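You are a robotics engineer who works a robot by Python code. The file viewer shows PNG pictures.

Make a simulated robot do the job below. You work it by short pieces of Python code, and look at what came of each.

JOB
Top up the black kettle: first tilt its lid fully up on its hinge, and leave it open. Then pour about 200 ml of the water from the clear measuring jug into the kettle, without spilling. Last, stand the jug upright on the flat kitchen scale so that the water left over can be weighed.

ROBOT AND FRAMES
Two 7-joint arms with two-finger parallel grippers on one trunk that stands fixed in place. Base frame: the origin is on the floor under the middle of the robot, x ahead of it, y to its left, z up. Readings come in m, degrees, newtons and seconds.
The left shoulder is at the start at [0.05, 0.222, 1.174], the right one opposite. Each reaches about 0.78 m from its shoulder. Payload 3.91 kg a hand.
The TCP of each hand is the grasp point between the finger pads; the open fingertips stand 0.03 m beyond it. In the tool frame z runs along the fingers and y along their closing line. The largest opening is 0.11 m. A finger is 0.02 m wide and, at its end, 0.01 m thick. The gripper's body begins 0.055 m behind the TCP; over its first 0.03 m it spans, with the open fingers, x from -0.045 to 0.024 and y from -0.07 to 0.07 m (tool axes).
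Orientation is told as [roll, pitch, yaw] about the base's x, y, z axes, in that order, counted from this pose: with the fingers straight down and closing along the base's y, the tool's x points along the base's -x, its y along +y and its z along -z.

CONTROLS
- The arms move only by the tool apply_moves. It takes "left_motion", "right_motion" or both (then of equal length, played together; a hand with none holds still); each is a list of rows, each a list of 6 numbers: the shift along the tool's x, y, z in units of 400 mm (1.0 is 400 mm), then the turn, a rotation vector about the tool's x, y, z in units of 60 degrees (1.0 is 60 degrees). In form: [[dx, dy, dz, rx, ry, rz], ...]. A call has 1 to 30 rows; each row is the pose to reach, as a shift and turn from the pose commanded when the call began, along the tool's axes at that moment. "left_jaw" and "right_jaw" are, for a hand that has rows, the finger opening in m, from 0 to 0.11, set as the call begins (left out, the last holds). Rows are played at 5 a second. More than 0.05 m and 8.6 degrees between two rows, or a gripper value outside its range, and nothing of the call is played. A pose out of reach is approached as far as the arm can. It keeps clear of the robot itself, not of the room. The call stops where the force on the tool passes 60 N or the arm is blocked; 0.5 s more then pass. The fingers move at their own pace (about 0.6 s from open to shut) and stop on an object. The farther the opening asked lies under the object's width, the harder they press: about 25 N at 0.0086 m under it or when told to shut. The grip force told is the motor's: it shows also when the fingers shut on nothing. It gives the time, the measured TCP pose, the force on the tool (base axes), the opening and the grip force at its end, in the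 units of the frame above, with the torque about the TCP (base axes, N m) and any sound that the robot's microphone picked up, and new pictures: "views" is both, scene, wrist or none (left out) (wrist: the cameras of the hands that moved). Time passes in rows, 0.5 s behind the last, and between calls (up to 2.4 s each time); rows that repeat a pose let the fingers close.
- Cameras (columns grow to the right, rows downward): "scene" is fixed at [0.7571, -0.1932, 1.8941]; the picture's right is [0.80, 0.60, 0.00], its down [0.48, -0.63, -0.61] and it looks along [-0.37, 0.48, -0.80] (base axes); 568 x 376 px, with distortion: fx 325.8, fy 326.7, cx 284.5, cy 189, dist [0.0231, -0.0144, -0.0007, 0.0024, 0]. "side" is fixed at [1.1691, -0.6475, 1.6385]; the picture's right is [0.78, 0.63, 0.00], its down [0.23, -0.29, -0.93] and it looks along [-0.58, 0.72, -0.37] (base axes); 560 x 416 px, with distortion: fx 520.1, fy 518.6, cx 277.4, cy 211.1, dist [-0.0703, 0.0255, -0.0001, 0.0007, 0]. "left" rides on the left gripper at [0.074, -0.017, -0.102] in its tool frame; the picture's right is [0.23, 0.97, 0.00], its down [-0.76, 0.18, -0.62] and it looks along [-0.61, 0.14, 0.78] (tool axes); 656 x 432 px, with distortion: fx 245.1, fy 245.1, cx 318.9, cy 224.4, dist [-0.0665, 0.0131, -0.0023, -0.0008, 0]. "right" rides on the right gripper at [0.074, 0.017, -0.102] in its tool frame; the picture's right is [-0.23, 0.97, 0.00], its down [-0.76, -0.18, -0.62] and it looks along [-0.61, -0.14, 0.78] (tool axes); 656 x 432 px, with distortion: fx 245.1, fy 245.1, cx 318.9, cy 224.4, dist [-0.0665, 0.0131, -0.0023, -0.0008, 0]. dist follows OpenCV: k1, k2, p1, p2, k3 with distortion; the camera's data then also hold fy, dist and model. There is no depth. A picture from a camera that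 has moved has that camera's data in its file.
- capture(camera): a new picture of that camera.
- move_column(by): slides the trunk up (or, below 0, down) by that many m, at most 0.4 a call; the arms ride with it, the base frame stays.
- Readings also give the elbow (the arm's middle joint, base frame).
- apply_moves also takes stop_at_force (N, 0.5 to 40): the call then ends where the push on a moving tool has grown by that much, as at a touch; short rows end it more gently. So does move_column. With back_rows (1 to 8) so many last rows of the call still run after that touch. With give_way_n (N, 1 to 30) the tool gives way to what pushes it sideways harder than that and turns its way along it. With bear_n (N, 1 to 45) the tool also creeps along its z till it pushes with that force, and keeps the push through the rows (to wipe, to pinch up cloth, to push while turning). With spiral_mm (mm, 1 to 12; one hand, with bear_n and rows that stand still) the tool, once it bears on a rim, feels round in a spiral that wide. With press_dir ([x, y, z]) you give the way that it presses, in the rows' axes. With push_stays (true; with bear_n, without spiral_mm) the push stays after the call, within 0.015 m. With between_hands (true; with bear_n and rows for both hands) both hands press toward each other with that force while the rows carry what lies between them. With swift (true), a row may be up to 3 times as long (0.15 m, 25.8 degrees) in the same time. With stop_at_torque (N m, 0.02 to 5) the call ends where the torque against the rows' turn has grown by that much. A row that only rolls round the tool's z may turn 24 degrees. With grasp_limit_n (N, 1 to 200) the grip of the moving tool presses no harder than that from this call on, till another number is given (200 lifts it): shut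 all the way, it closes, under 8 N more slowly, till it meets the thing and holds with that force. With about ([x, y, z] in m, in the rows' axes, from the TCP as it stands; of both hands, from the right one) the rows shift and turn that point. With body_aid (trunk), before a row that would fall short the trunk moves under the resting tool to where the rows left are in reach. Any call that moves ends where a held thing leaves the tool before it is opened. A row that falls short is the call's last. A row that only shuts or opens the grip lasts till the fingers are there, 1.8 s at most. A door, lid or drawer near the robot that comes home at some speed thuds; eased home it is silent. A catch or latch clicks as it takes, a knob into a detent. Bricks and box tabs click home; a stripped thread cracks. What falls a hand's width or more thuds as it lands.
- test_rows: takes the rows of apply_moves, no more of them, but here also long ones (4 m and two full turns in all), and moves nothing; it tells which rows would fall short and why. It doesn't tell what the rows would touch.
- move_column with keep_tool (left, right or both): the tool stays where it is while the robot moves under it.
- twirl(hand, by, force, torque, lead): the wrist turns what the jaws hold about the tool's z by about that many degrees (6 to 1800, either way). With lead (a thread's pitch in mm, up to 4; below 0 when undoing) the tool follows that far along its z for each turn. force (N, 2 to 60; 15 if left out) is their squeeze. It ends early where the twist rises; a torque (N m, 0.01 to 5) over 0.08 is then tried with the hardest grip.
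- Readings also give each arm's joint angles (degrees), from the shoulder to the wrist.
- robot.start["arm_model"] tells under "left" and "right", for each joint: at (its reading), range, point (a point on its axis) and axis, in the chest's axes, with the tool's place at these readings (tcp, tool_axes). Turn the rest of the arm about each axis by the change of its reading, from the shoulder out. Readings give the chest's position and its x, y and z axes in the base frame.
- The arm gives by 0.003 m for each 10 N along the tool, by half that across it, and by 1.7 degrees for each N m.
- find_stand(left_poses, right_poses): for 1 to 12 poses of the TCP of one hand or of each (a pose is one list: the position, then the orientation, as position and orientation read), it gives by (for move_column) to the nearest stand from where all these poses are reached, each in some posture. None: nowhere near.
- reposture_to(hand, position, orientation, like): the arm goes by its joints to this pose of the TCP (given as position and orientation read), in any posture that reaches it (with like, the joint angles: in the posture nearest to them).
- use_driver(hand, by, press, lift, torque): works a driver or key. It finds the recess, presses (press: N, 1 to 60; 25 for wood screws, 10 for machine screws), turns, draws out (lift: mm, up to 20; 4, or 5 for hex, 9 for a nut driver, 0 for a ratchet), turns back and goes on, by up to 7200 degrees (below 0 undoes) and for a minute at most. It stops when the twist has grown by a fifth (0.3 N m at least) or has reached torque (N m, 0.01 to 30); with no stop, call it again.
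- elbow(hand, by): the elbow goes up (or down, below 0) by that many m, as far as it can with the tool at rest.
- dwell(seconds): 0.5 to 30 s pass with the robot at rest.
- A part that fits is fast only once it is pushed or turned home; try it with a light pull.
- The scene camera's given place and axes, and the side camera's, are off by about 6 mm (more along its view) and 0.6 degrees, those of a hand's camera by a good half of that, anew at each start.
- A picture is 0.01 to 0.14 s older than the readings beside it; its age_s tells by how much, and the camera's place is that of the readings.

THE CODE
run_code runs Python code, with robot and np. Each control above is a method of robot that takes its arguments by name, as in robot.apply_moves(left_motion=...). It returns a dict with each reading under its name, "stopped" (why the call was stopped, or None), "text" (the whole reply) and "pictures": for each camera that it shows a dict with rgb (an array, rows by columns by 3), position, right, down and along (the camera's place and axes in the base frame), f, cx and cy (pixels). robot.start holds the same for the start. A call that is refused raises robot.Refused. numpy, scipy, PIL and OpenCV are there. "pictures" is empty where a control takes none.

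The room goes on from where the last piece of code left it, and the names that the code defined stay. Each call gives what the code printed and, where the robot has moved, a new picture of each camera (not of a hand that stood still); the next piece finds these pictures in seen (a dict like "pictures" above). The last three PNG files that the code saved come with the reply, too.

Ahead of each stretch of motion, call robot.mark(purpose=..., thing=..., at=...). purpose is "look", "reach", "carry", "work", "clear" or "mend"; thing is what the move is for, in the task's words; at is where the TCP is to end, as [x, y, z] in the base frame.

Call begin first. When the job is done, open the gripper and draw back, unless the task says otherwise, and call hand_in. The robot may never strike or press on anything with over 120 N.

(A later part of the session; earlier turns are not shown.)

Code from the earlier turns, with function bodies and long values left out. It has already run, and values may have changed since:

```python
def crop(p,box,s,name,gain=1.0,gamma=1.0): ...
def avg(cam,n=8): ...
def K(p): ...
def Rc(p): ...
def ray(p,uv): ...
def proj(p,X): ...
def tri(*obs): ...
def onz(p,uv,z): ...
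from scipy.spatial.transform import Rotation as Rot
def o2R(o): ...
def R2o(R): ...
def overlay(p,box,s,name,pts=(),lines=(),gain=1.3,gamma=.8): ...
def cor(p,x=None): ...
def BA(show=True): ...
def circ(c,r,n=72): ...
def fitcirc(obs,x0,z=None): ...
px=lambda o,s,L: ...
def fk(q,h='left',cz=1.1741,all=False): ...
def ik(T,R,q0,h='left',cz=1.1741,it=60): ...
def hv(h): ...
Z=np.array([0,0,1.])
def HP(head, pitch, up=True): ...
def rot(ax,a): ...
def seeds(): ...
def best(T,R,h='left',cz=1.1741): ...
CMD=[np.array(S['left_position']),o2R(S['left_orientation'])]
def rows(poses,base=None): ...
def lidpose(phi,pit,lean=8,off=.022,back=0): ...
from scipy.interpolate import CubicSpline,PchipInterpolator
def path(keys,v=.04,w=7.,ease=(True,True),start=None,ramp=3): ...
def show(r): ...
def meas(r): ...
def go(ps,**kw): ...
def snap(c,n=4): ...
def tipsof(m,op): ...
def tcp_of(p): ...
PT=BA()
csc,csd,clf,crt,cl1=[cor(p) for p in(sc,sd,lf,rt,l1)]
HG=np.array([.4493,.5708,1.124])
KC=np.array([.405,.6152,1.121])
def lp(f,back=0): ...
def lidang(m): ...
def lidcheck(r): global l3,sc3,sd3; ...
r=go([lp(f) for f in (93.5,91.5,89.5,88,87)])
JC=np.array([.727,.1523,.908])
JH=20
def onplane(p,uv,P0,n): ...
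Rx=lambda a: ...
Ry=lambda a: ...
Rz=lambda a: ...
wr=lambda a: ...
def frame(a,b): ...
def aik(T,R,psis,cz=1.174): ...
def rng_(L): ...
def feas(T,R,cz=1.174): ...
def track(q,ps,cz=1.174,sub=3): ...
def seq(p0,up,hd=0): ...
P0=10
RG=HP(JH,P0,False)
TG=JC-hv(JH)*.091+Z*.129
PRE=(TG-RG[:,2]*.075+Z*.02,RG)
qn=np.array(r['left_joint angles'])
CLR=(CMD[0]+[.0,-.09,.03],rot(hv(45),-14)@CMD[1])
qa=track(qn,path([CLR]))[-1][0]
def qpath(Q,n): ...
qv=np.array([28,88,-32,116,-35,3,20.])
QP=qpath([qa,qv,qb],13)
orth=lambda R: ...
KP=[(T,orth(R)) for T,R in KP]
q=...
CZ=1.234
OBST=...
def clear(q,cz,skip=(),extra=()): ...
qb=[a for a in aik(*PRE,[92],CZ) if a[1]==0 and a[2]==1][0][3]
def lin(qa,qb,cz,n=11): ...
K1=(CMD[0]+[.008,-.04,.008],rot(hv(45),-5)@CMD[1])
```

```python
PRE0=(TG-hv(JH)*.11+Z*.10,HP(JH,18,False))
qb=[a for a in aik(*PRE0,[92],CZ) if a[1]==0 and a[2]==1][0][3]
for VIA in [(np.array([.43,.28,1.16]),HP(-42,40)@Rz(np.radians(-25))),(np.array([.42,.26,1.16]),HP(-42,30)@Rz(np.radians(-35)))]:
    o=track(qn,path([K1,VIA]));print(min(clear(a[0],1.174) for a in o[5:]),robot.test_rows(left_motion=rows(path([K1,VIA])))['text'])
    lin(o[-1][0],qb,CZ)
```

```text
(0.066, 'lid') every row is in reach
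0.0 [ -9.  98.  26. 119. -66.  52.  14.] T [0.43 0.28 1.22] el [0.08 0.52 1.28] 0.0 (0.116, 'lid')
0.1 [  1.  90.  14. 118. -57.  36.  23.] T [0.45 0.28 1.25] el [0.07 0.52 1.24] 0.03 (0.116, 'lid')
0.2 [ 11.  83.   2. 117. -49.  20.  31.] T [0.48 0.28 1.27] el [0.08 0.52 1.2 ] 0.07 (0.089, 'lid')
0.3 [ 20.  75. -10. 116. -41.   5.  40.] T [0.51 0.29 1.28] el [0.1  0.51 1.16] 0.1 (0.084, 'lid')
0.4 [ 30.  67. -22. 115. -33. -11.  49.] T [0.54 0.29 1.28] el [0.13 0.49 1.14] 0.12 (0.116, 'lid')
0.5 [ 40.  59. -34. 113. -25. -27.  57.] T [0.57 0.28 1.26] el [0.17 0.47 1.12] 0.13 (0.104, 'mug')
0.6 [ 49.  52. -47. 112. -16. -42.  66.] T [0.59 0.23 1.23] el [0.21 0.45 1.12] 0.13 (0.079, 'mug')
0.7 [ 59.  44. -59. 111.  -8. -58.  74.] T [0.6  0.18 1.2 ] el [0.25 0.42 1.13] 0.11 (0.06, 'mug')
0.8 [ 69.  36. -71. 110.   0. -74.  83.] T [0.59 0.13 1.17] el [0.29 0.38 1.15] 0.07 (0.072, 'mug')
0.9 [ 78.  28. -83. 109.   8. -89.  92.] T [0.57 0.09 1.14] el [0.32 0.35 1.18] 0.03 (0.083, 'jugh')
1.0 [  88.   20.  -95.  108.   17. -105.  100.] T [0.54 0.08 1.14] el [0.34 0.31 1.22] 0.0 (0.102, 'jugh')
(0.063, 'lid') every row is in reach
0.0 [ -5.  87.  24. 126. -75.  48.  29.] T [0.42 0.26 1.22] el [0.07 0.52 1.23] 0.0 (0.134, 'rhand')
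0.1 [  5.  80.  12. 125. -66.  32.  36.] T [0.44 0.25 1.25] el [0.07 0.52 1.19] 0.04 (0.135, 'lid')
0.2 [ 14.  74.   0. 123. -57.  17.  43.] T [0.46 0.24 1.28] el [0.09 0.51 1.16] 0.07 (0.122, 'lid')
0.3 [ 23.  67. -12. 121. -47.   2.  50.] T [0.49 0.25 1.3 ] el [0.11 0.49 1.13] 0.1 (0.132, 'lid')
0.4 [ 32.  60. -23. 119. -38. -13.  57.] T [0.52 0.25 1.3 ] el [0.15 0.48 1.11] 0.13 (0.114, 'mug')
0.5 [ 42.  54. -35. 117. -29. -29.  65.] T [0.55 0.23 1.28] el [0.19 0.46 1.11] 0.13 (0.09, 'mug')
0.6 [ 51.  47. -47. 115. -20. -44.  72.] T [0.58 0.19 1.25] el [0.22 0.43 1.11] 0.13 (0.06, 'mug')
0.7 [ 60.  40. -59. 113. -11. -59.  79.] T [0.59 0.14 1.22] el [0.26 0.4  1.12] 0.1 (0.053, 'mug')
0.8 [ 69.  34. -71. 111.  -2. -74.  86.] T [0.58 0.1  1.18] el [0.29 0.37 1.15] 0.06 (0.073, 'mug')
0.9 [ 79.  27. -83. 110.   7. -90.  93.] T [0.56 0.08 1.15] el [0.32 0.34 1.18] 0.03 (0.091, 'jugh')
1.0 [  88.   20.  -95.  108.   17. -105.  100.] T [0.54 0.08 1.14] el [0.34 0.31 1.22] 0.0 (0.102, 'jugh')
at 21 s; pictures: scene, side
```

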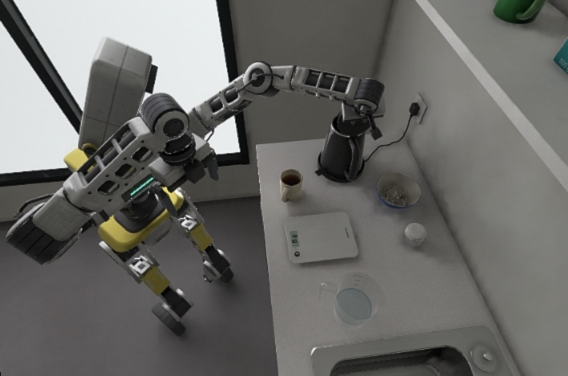

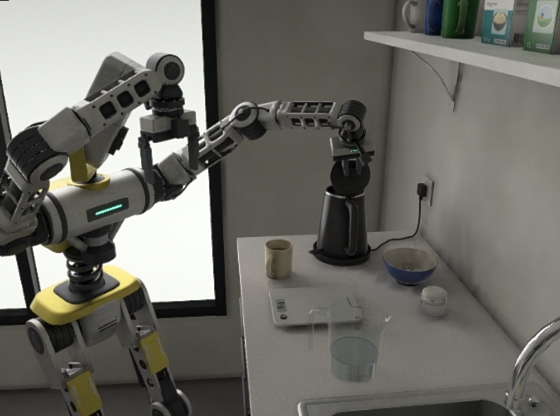

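```python
K1=(CMD[0]+[.015,-.035,.008],rot(hv(45),-6)@CMD[1])
VIA=(np.array([.43,.28,1.16]),HP(-42,40)@Rz(np.radians(-25)))
ps=[tuple(CMD)]*3+path([K1,VIA]);t=robot.test_rows(left_motion=rows(ps))['text'];print(len(ps),t)
assert t.startswith('every')
robot.mark(purpose='clear',thing='kettle lid',at=VIA[0].tolist())
r=go(ps,left_jaw=.06,grasp_limit_n=200)
lin(np.array(r['left_joint angles']),qb,CZ)
def lidline(f):
    a=np.radians(np.linspace(135+44,135+316,50));C=np.array([.4051,.6151,1.126])+.0594*np.c_[np.cos(a),np.sin(a),0*a];C=np.r_[C,C[:1]]
    return HG+(C-HG)@rot(hv(45),f).T
sd4,sc4=snap('side'),snap('scene')
overlay(cor(sd4),(305,140,395,275),7,'b.png',[],[lidline(85)],2,.7)
overlay(cor(sc4),(305,85,395,190),9,'a.png',[],[lidline(85)],2,.7)
```

```text
19 every row is in reach
t 25.2 stop None | position=[0.4316, 0.2802, 1.1596] orientation=[26.7, 44.6, 174.0] ft_force=[-0.5, -0.8, -0.2] wrist_torque=[0.02, 0.01, 0.01] opening=0.0604 finger_force=0.1 joint angles=[-7.7, 97.9, 25.3, 119.4, -66.0, 51.2, 13.9] elbow=[0.0724, 0.5152, 1.2204] chest [0.0003, 0.0004, 1.1745]
  err [ 0.0016  0.0002 -0.0004] [-0.04 -0.63  0.06]
0.0 [ -8.  98.  25. 119. -66.  51.  14.] T [0.43 0.28 1.22] el [0.07 0.52 1.28] 0.0 (0.116, 'lid')
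0.1 [  2.  90.  13. 118. -58.  36.  23.] T [0.45 0.28 1.25] el [0.07 0.52 1.24] 0.03 (0.116, 'lid')
0.2 [ 11.  82.   1. 117. -49.  20.  31.] T [0.48 0.28 1.27] el [0.08 0.52 1.2 ] 0.07 (0.09, 'lid')
0.3 [ 21.  75. -11. 116. -41.   4.  40.] T [0.51 0.29 1.28] el [0.1  0.51 1.16] 0.1 (0.086, 'lid')
0.4 [ 31.  67. -23. 115. -33. -11.  49.] T [0.54 0.29 1.28] el [0.13 0.49 1.14] 0.12 (0.117, 'kettle')
0.5 [ 40.  59. -35. 114. -25. -27.  57.] T [0.57 0.27 1.26] el [0.17 0.47 1.12] 0.13 (0.105, 'mug')
0.6 [ 50.  51. -47. 112. -16. -42.  66.] T [0.59 0.23 1.23] el [0.21 0.45 1.12] 0.13 (0.078, 'mug')
0.7 [ 59.  44. -59. 111.  -8. -58.  74.] T [0.6  0.18 1.2 ] el [0.25 0.42 1.13] 0.11 (0.06, 'mug')
0.8 [ 69.  36. -71. 110.   0. -74.  83.] T [0.59 0.13 1.17] el [0.29 0.38 1.15] 0.07 (0.073, 'mug')
0.9 [ 78.  28. -83. 109.   8. -89.  92.] T [0.57 0.09 1.14] el [0.32 0.35 1.18] 0.03 (0.083, 'jugh')
1.0 [  88.   20.  -95.  108.   17. -105.  100.] T [0.54 0.08 1.14] el [0.34 0.31 1.22] 0.0 (0.102, 'jugh')
at 25 s; pictures: scene, left, side, b.png, a.png
```

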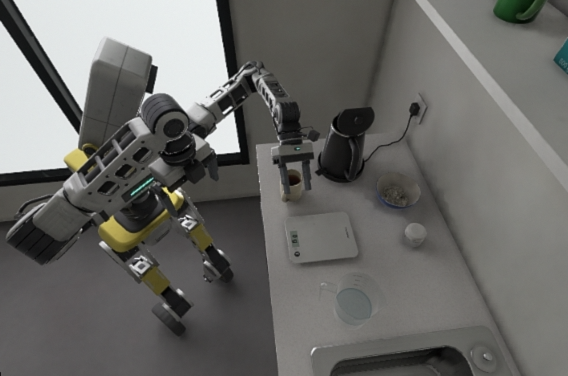

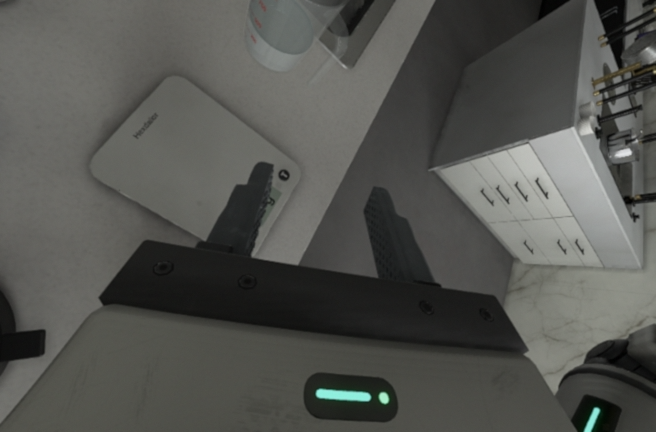

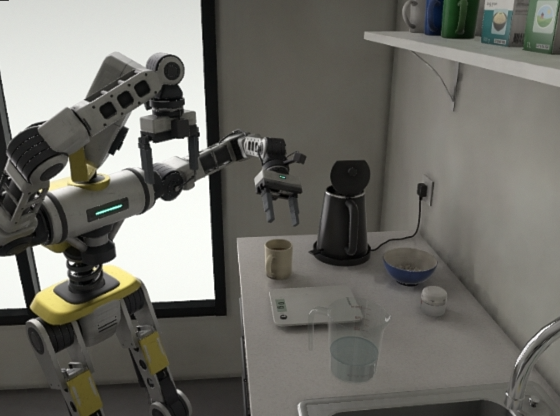

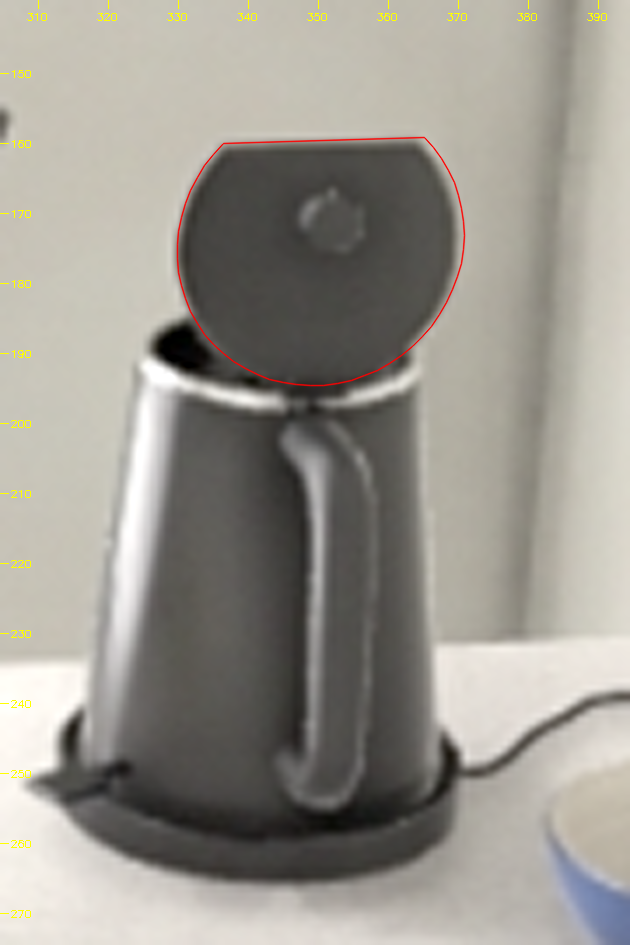

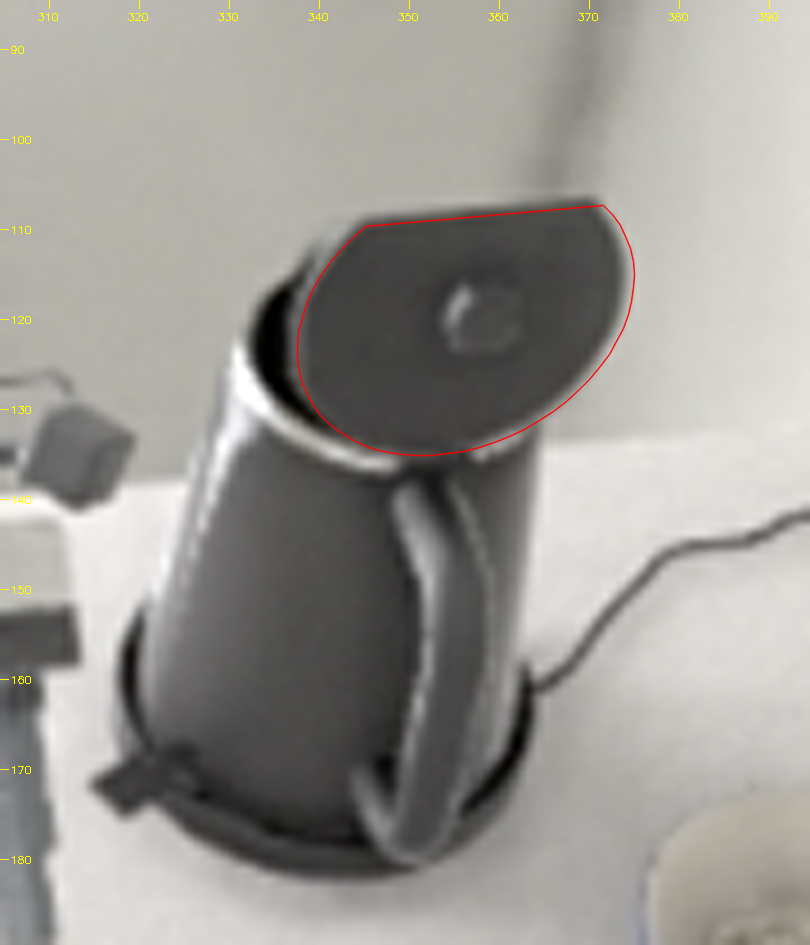

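```python
l4=snap('left',8)
robot.mark(purpose='reach',thing='measuring jug handle',at=TG.tolist())
r=robot.move_column(by=.06);show(r)
CZ=r['chest position'][2]
r=robot.reposture_to(hand='left',position=PRE0[0].tolist(),orientation=R2o(PRE0[1]).tolist(),like=qb.tolist());show(r)
CMD[:]=PRE0
l5=snap('left',8)
crop(l4,(220,0,380,100),7,'a.png',1.9,1.2)
```

```text
t 26.5 stop None | position=[0.4296, 0.2798, 1.2191] orientation=[26.7, 44.5, 174.0] ft_force=[0.9, 0.5, -0.4] wrist_torque=[0.0, 0.02, -0.02] opening=0.0604 finger_force=0.2 joint angles=[-9.1, 97.5, 27.0, 119.5, -66.4, 51.7, 14.2] elbow=[0.0778, 0.5175, 1.2783] chest [0.0011, -0.0001, 1.2345]
t 30.6 stop None | position=[0.5369, 0.0834, 1.1373] orientation=[0.5, -72.0, 19.2] ft_force=[-0.7, 0.2, -0.5] wrist_torque=[-0.02, -0.01, 0.01] opening=0.0604 finger_force=0.1 joint angles=[84.6, 20.6, -91.4, 107.8, 13.4, -105.8, 96.9] elbow=[0.3324, 0.309, 1.2066] chest [-0.0003, -0.0005, 1.2334]
at 31 s; pictures: scene, right, left, side, a.png
```

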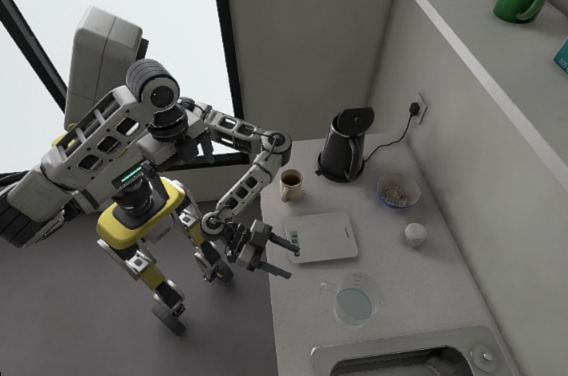

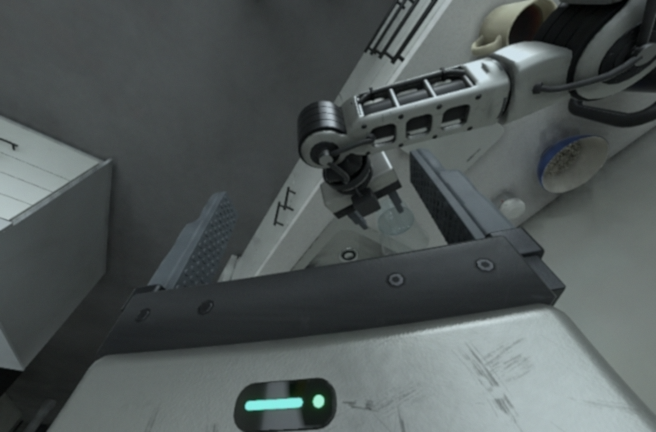

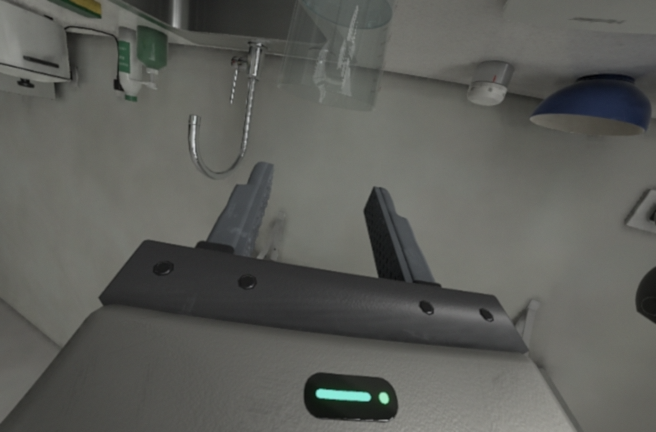

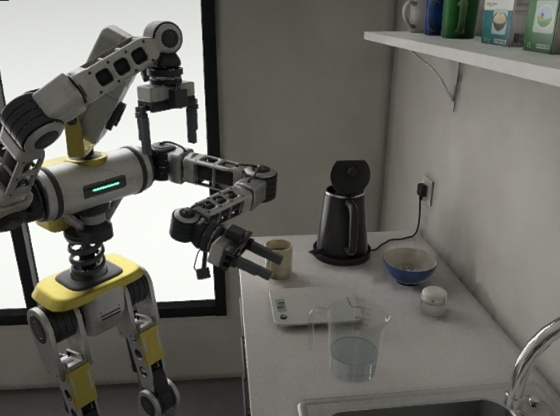

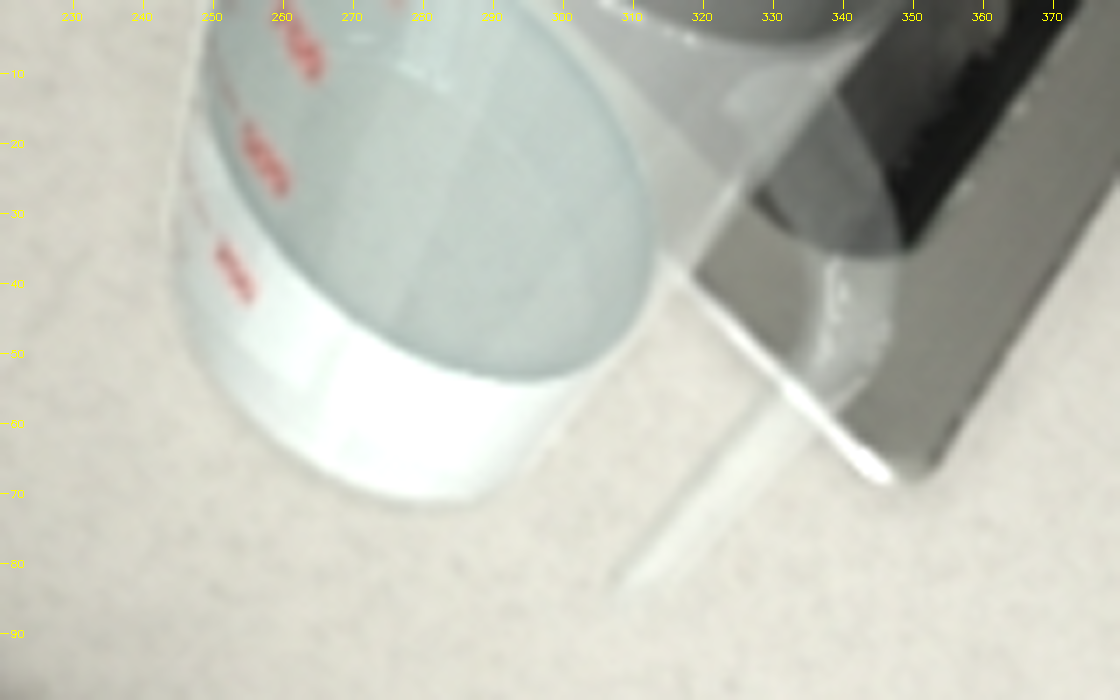

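```python
def jugmodel(C,h,H=.15,r0=.049,r1=.058,sp=.069,w=.011):
    u,v=hv(h),hv(h+90);L=[circ(C,r0)]
    a=np.linspace(-np.pi,np.pi,121);rr=r1+(sp-r1)*np.exp(-(a/.33)**2)
    L.append(C+Z*H+np.outer(rr*np.cos(a),u)+np.outer(rr*np.sin(a),v))
    for s in(-1,1):
        L.append(np.array([C+u*x+Z*(z-.908)+v*s*w for x,z in[(-.057,1.044),(-.078,1.045),(-.09,1.039),(-.0965,1.024),(-.0955,.938)]]))
        L.append(np.array([C+v*s*r0,C+v*s*r1+Z*H]))
    return L
JM=jugmodel(JC,JH)+[circ([.7269,.1523,.9595],.0505)]
overlay(cor(l5),(265,0,415,130),7,'a.png',[],JM,2,1.3)
crop(l5,(265,0,415,130),7,'b.png',2.2,1.8)
overlay(cor(l4),(220,0,380,100),7,'c.png',[],JM,1.7,1.2)
print(proj(cor(l4),[PT['button'],PT['logo']]))
CZ=1.234
def seq(p0,hd=-10):
    R=HP(JH,p0,False);T=JC-hv(JH)*.091+Z*.129
    lip=R.T@(JC+hv(JH)*.069+Z*.15-T)
    def at(L,h,th):
        R2=HP(h,p0+th,False);return (np.array(L)-R2@lip,R2)
    ks=[(T-R[:,2]*.05,R),(T,R),(T+Z*.07,R),at([.66,.33,1.22],0,5),at([.47,.44,1.22],-15,15),at([.35,.55,1.2],-15,30)]
    for th in (45,60,77): ks.append(at(KC-hv(hd)*(.02+(75-th)*.0006)+Z*(.03+(75-th)*.0008),hd,th))
    ks+=[ks[6],ks[5],ks[4],(np.array([.53,.305,1.12])-hv(22)*.091,HP(22,p0,False)),(np.array([.53,.305,1.056])-hv(22)*.091,HP(22,p0,False))]
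    return ks
ks=seq(10);q=np.array(r['left_joint angles'])
for a,b in zip([tuple(CMD)]+ks,ks):
    o=track(q,path([b],start=a,ease=(0,0)),CZ);q=o[-1][0];print('    ',q.round(),round(max(x[1] for x in o),3),o[-1][2].round(2),o[-1][3].round(2),min(clear(x[0],CZ,skip=('jug','jugh')) for x in o))
print(robot.test_rows(left_motion=rows(ks))['text'])
```

```text
[[285.25047152 174.39942317]
 [147.48307366 126.21077846]]
     [  76.   19. -102.   91.   -3.  -92.  107.] 0.0 [0.33 0.3  1.16] [0.42 0.04 1.08] (0.092, 'mug')
     [  76.   18. -102.   79.   -2.  -82.  107.] 0.0 [0.33 0.29 1.16] [0.47 0.06 1.07] (0.084, 'scale')
     [ 83.  20. -98.  86.   3. -84. 100.] 0.0 [0.33 0.31 1.2 ] [0.47 0.06 1.14] (0.105, 'scale')
     [101.  85. -95. 129.  29. -48.  70.] 0.0 [0.1  0.52 1.24] [0.32 0.33 1.26] (0.096, 'lid')
     [109. 126. -80. 119. 117. -57. -23.] 0.0 [-0.1   0.48  1.19] [0.15 0.53 1.32] (0.045, 'lid')
     [102. 126. -62.  93. 120. -91. -38.] 0.0 [-0.11  0.47  1.21] [0.07 0.63 1.38] (0.064, 'lid')
     [  86.  110.  -47.   75.  105. -102.  -36.] 0.0 [-0.03  0.51  1.25] [0.13 0.66 1.43] (0.128, 'lid')
     [  36.  100.    3.   65.   95. -113.  -34.] 0.0 [0.03 0.51 1.29] [0.22 0.65 1.47] (0.098, 'lid')
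     [ -13.  120.   17.   47.  113. -109.  -40.] 0.0 [0.1  0.48 1.38] [0.32 0.63 1.49] (0.061, 'lid')
     [ 78. 112. -45.  75. 110. -98. -38.] 0.0 [-0.04  0.5   1.27] [0.13 0.66 1.43] (0.072, 'lid')
     [ 96. 128. -61.  93. 124. -87. -40.] 0.0 [-0.12  0.47  1.23] [0.07 0.63 1.38] (0.135, 'kettle')
     [103. 127. -77. 119. 120. -54. -25.] 0.0 [-0.11  0.47  1.2 ] [0.15 0.53 1.32] (0.05, 'lid')
     [  91.   61. -112.  140.   -4. -100.  106.] 0.032 [0.21 0.47 1.23] [0.27 0.2  1.15] (0.056, 'lid')
     [  82.   57. -118.  134.  -14. -100.  114.] 0.0 [0.22 0.46 1.2 ] [0.27 0.2  1.09] (0.045, 'mugh')
left hand would fall short: row 13, 14 (row 13: joint 4 at its end (1 is at the shoulder); short by 0.16 m and 23.0 degrees; another posture of the arm reaches the last pose; with body_aid the robot looks for a place from which the rows are in reach)
at 31 s; pictures: scene, side, a.png, b.png, c.png
```

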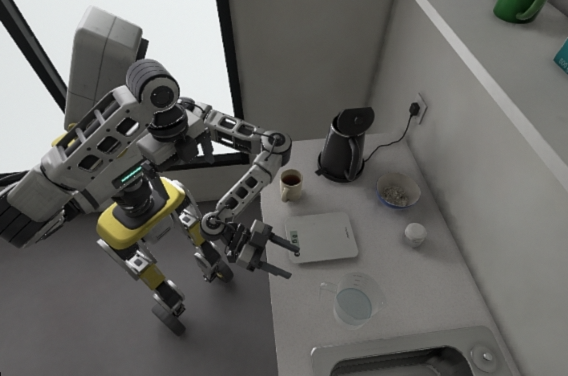

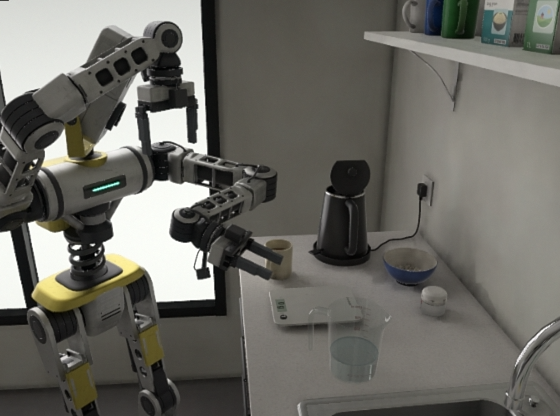

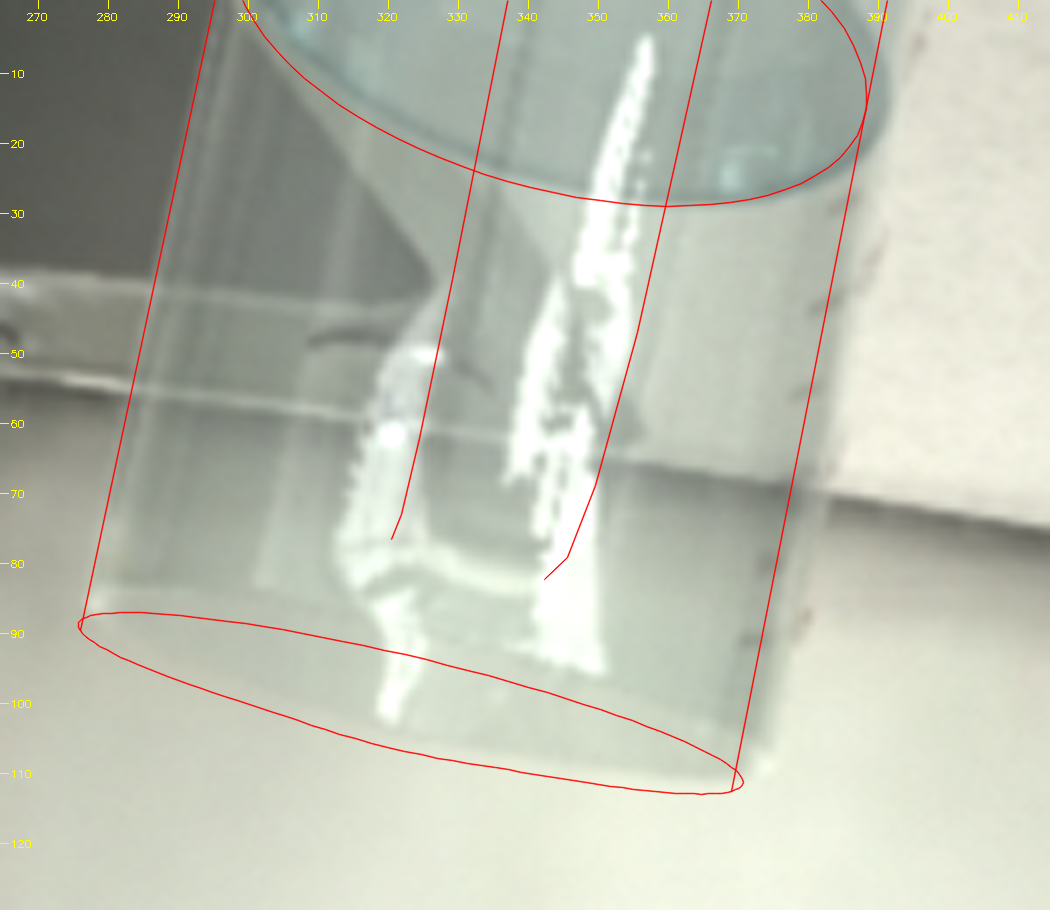

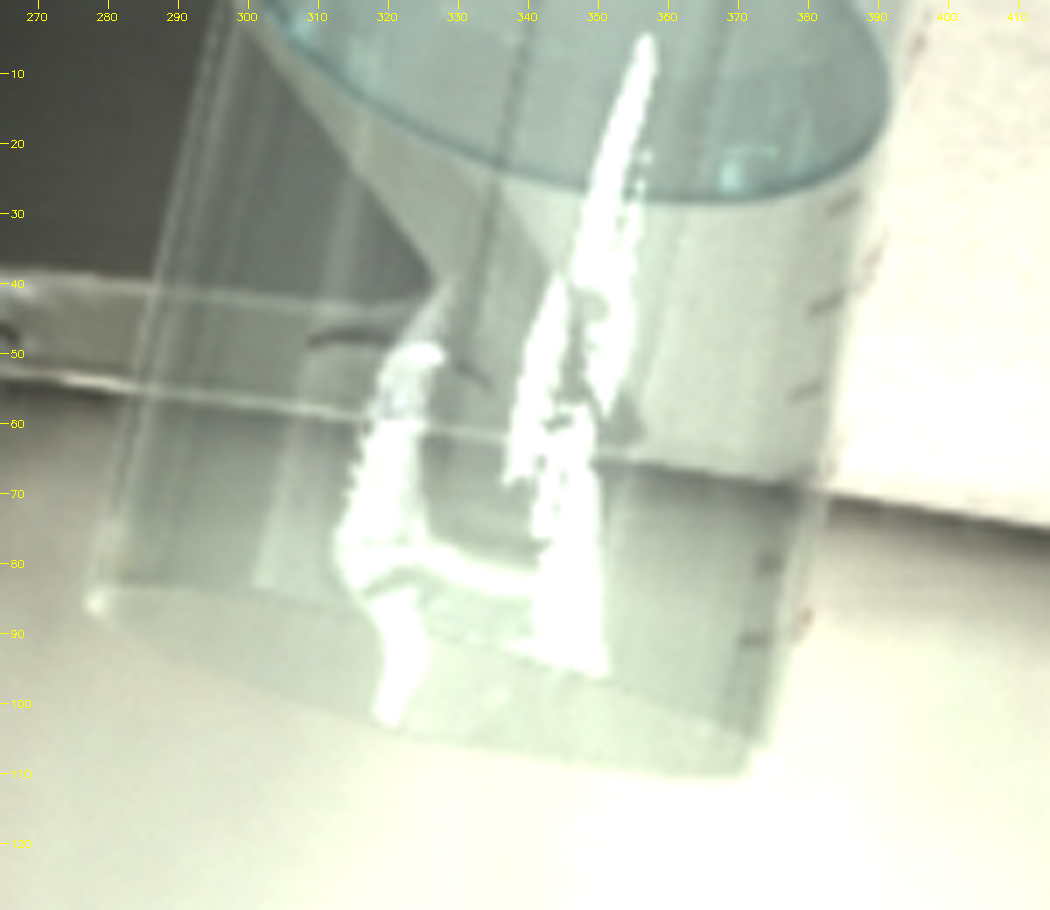

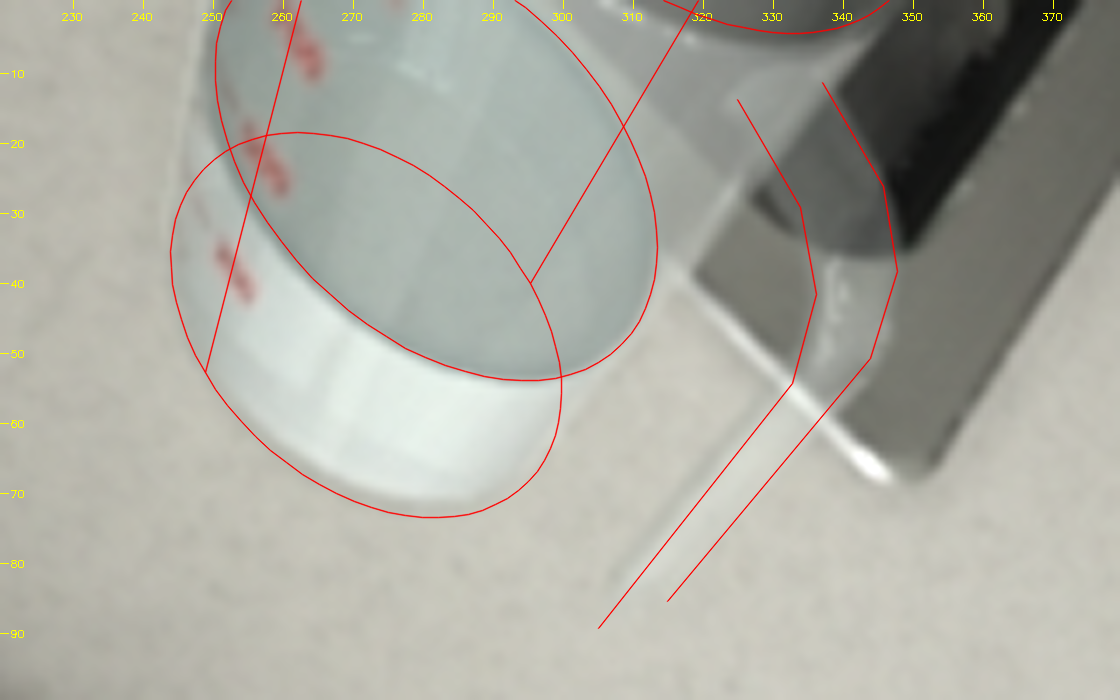

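```python
JC=np.array([.7265,.154,.908]);JH=20.5;P0=6
RG=HP(JH,P0,False);TG=JC-hv(JH)*.092+Z*.129
ps=path([(TG-RG[:,2]*.065+Z*.008,RG),(TG,RG)],v=.025);t=robot.test_rows(left_motion=rows(ps))['text'];print(len(ps),t)
assert t.startswith('every')
robot.mark(purpose='reach',thing='measuring jug handle',at=TG.tolist())
r=go(ps,left_jaw=.055)
l6,sd6,sc6=snap('left',8),snap('side',8),snap('scene',8)
print(tcp_of(l6)[0],TG)
JM=jugmodel(JC,JH,H=.148)+[circ([JC[0],JC[1],.9595],.0505)]
overlay(cor(l6),(220,0,450,260),4,'a.png',[],JM,2,1.3)
crop(l6,(220,0,450,260),4,'b.png',2,1.6)
crop(sd6,(270,280,400,400),8,'c.png',1.5,1.1)
```

```text
10 every row is in reach
t 32.8 stop None | position=[0.6398, 0.1204, 1.0368] orientation=[-0.4, -84.0, 20.7] ft_force=[-0.4, -1.1, -0.1] wrist_torque=[-0.01, 0.0, 0.0] opening=0.0552 finger_force=0.0 joint angles=[76.0, 17.0, -104.0, 78.4, -6.2, -83.4, 109.7] elbow=[0.327, 0.2879, 1.1581] chest [0.0004, 0.0004, 1.2347]
  err [-0.0005 -0.0014 -0.0002] [-0.04 -0.01 -0.2 ]
[0.64129792 0.12086013 1.03723271] [0.64032616 0.12178092 1.037     ]
at 33 s; pictures: scene, left, side, a.png, b.png, c.png
```

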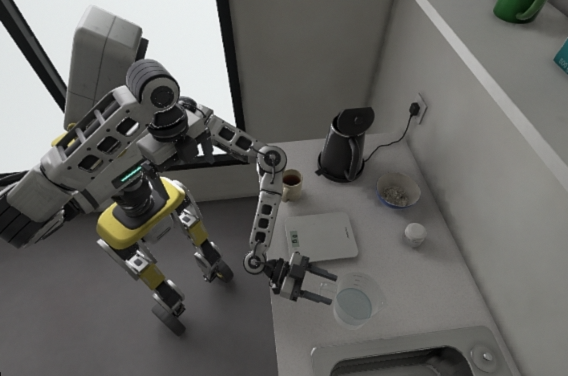

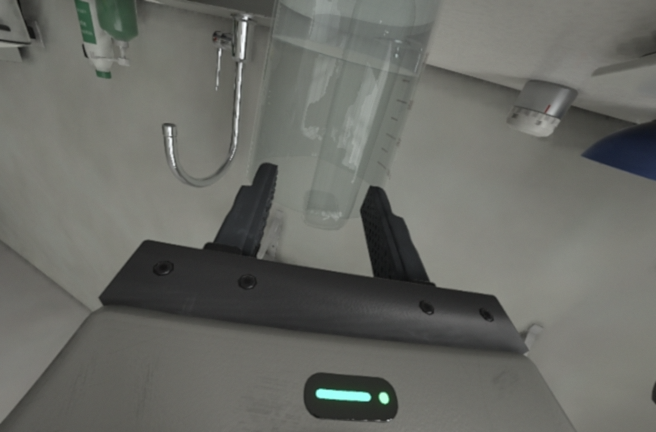

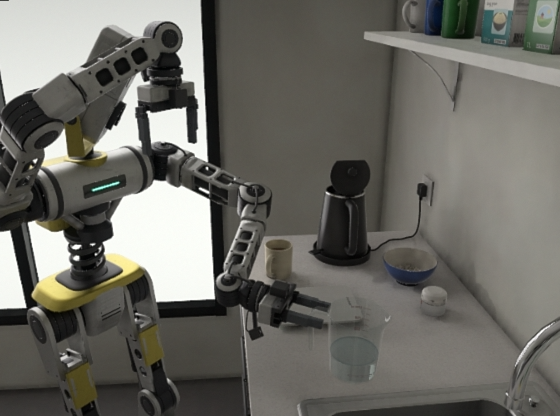

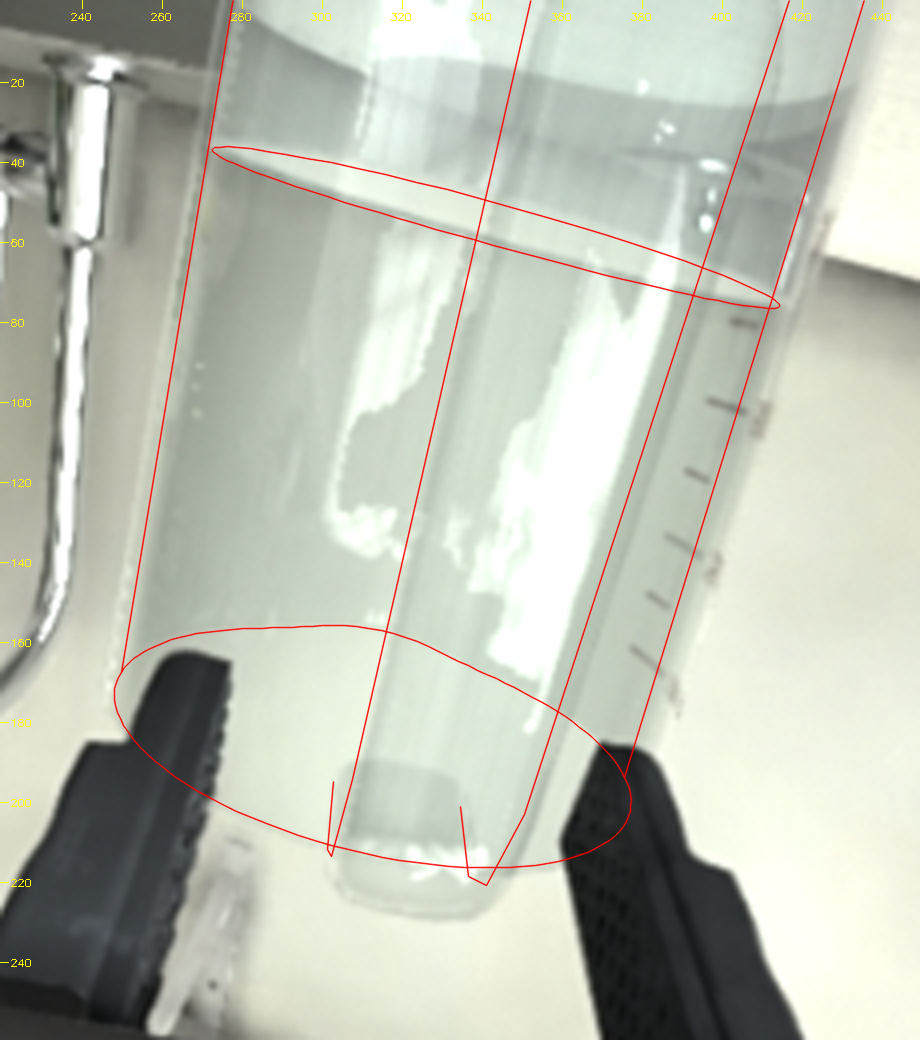

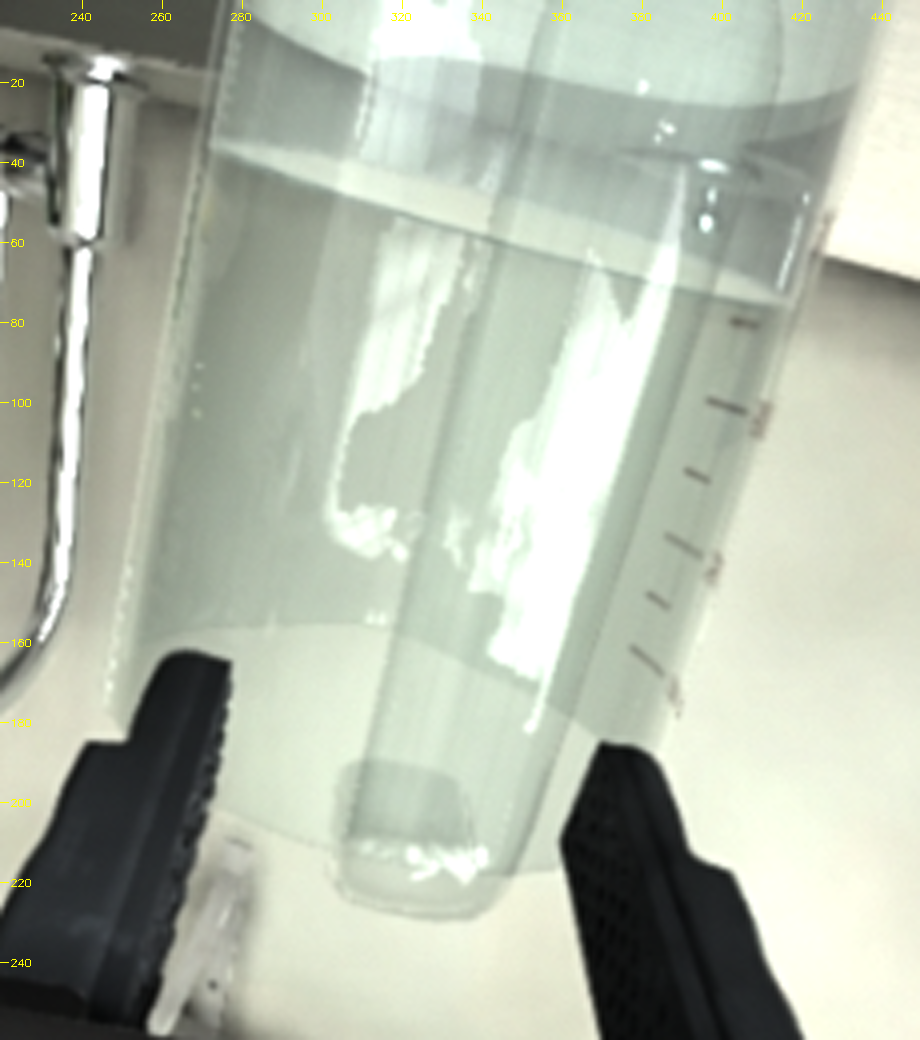

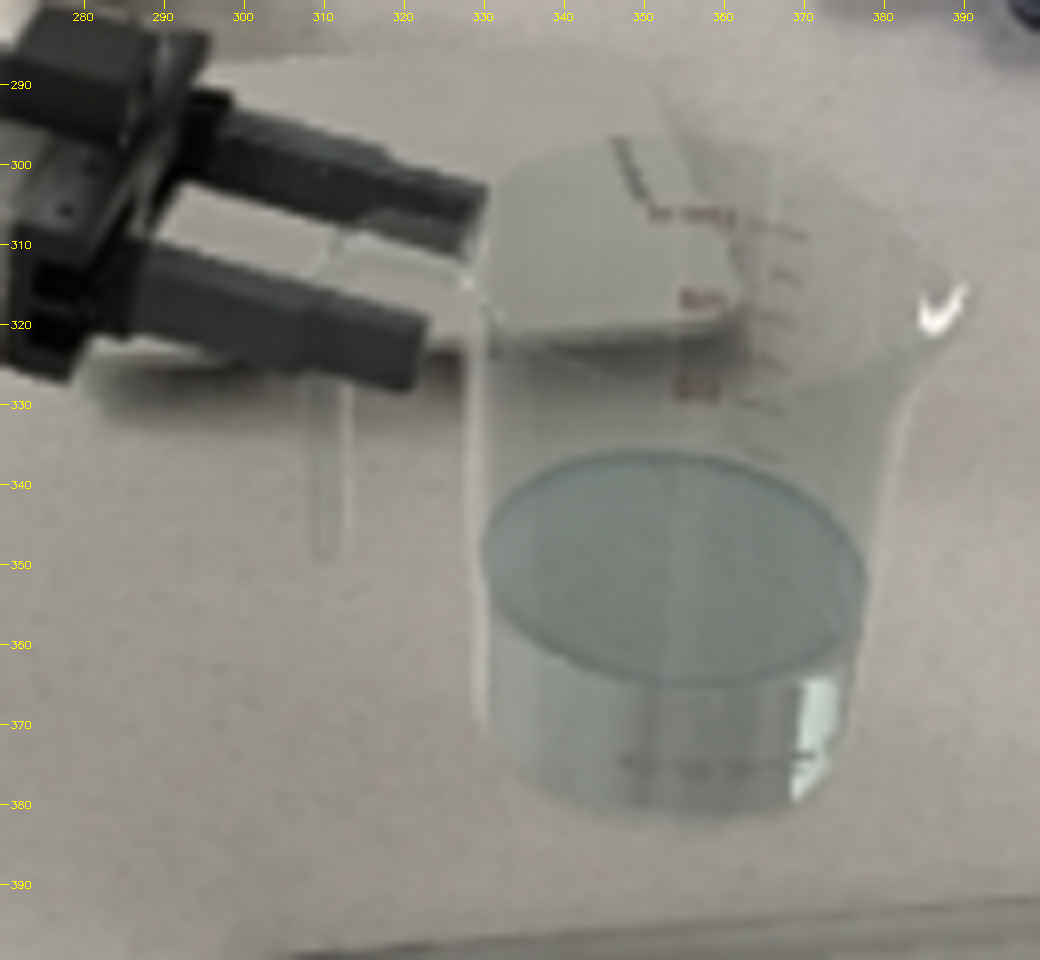

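```python
def oncone(p,uv,C,far=True,rf=lambda z:.0515+(z-.9595)*.06):
    o,d=ray(p,uv);s=np.linspace(.05,1.3,12500);X=o+s[:,None]*d;ins=np.linalg.norm(X[:,:2]-C[:2],axis=1)<rf(X[:,2]);return X[ins][-1 if far else 0]
for v,uv in zip([1000,900,800,700,600,500,400],px((220,0),4,[(645,660),(658,601),(683,545),(697,476),(726,406),(744,322),(775,237)])):
    print(v,oncone(cor(l6),uv,JC).round(4))
for v,uv in zip([600,400,200],px((220,0),7,[(300,42),(266,160),(236,272)])): print(v,oncone(cor(l4),uv,JC-[0,.0015,0],False).round(4))
print('level',[oncone(cor(l6),uv,JC)[2].round(4) for uv in px((220,0),4,[(350,201),(520,248),(700,292)])])
print('water bottom far',[oncone(cor(l6),uv,JC)[2].round(4) for uv in px((220,0),4,[(300,48),(600,90),(720,105)])])
print('bottom near',oncone(cor(l4),px((220,0),7,[(330,472)])[0],JC-[0,.0015,0],False),oncone(csd,px((285,280),8,[(550,820)])[0],JC-[0,.0015,0],False))
z0=robot.dwell(seconds=2);show(z0)
TG2=TG+Z*.002+hv(JH)*.001+hv(JH+90)*.0015
r=go([(TG2,RG)]*5,left_jaw=0.0,grasp_limit_n=200)
l7,sd7=snap('left',8),snap('side',8)
overlay(cor(l7),(220,0,450,260),4,'a.png',[],JM,2,1.3)
crop(sd7,(270,280,400,400),8,'c.png',1.5,1.1)
```

```text
1000 [0.7143 0.2084 1.0304]
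900 [0.7167 0.2081 1.0176]
800 [0.7135 0.2066 1.0043]
700 [0.7167 0.2065 0.9909]
600 [0.7137 0.2049 0.9769]
500 [0.7168 0.2047 0.9621]
400 [0.7149 0.2034 0.9477]
600 [0.7065 0.2026 1.0012]
400 [0.7077 0.2013 0.9726]
200 [0.7085 0.1996 0.9416]
level [np.float64(0.959), np.float64(0.9586), np.float64(0.9585)]
water bottom far [np.float64(0.9379), np.float64(0.9278), np.float64(0.9271)]
bottom near [0.68390497 0.17611657 0.91380144] [0.75307375 0.11159572 0.91454385]
t 34.8 stop None | position=[0.6393, 0.1203, 1.0368] orientation=[-0.6, -83.9, 20.8] ft_force=[0.3, -0.1, 1.0] mean force=[0.1, -0.05, 0.03] wrist_torque=[0.02, 0.03, -0.02] opening=0.0552 finger_force=0.1 joint angles=[76.0, 17.0, -104.0, 78.5, -6.2, -83.4, 109.7] elbow=[0.327, 0.2879, 1.1581] chest [0.0004, 0.0005, 1.2347]
t 35.9 stop None | position=[0.6387, 0.1223, 1.0379] orientation=[-0.5, -83.8, 21.0] ft_force=[-1.2, -0.5, -0.2] mean force=[-0.41, -0.37, 0.06] wrist_torque=[-0.01, 0.09, -0.04] opening=0.0222 finger_force=25.0 joint angles=[76.1, 17.3, -103.8, 78.7, -5.9, -83.4, 109.4] elbow=[0.3319, 0.292, 1.1602] chest [0.0004, 0.0004, 1.2346]
  err [-0.002  -0.0012 -0.0011] [-0.12  0.17  0.  ]
at 36 s; pictures: scene, left, side, a.png, c.png
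```

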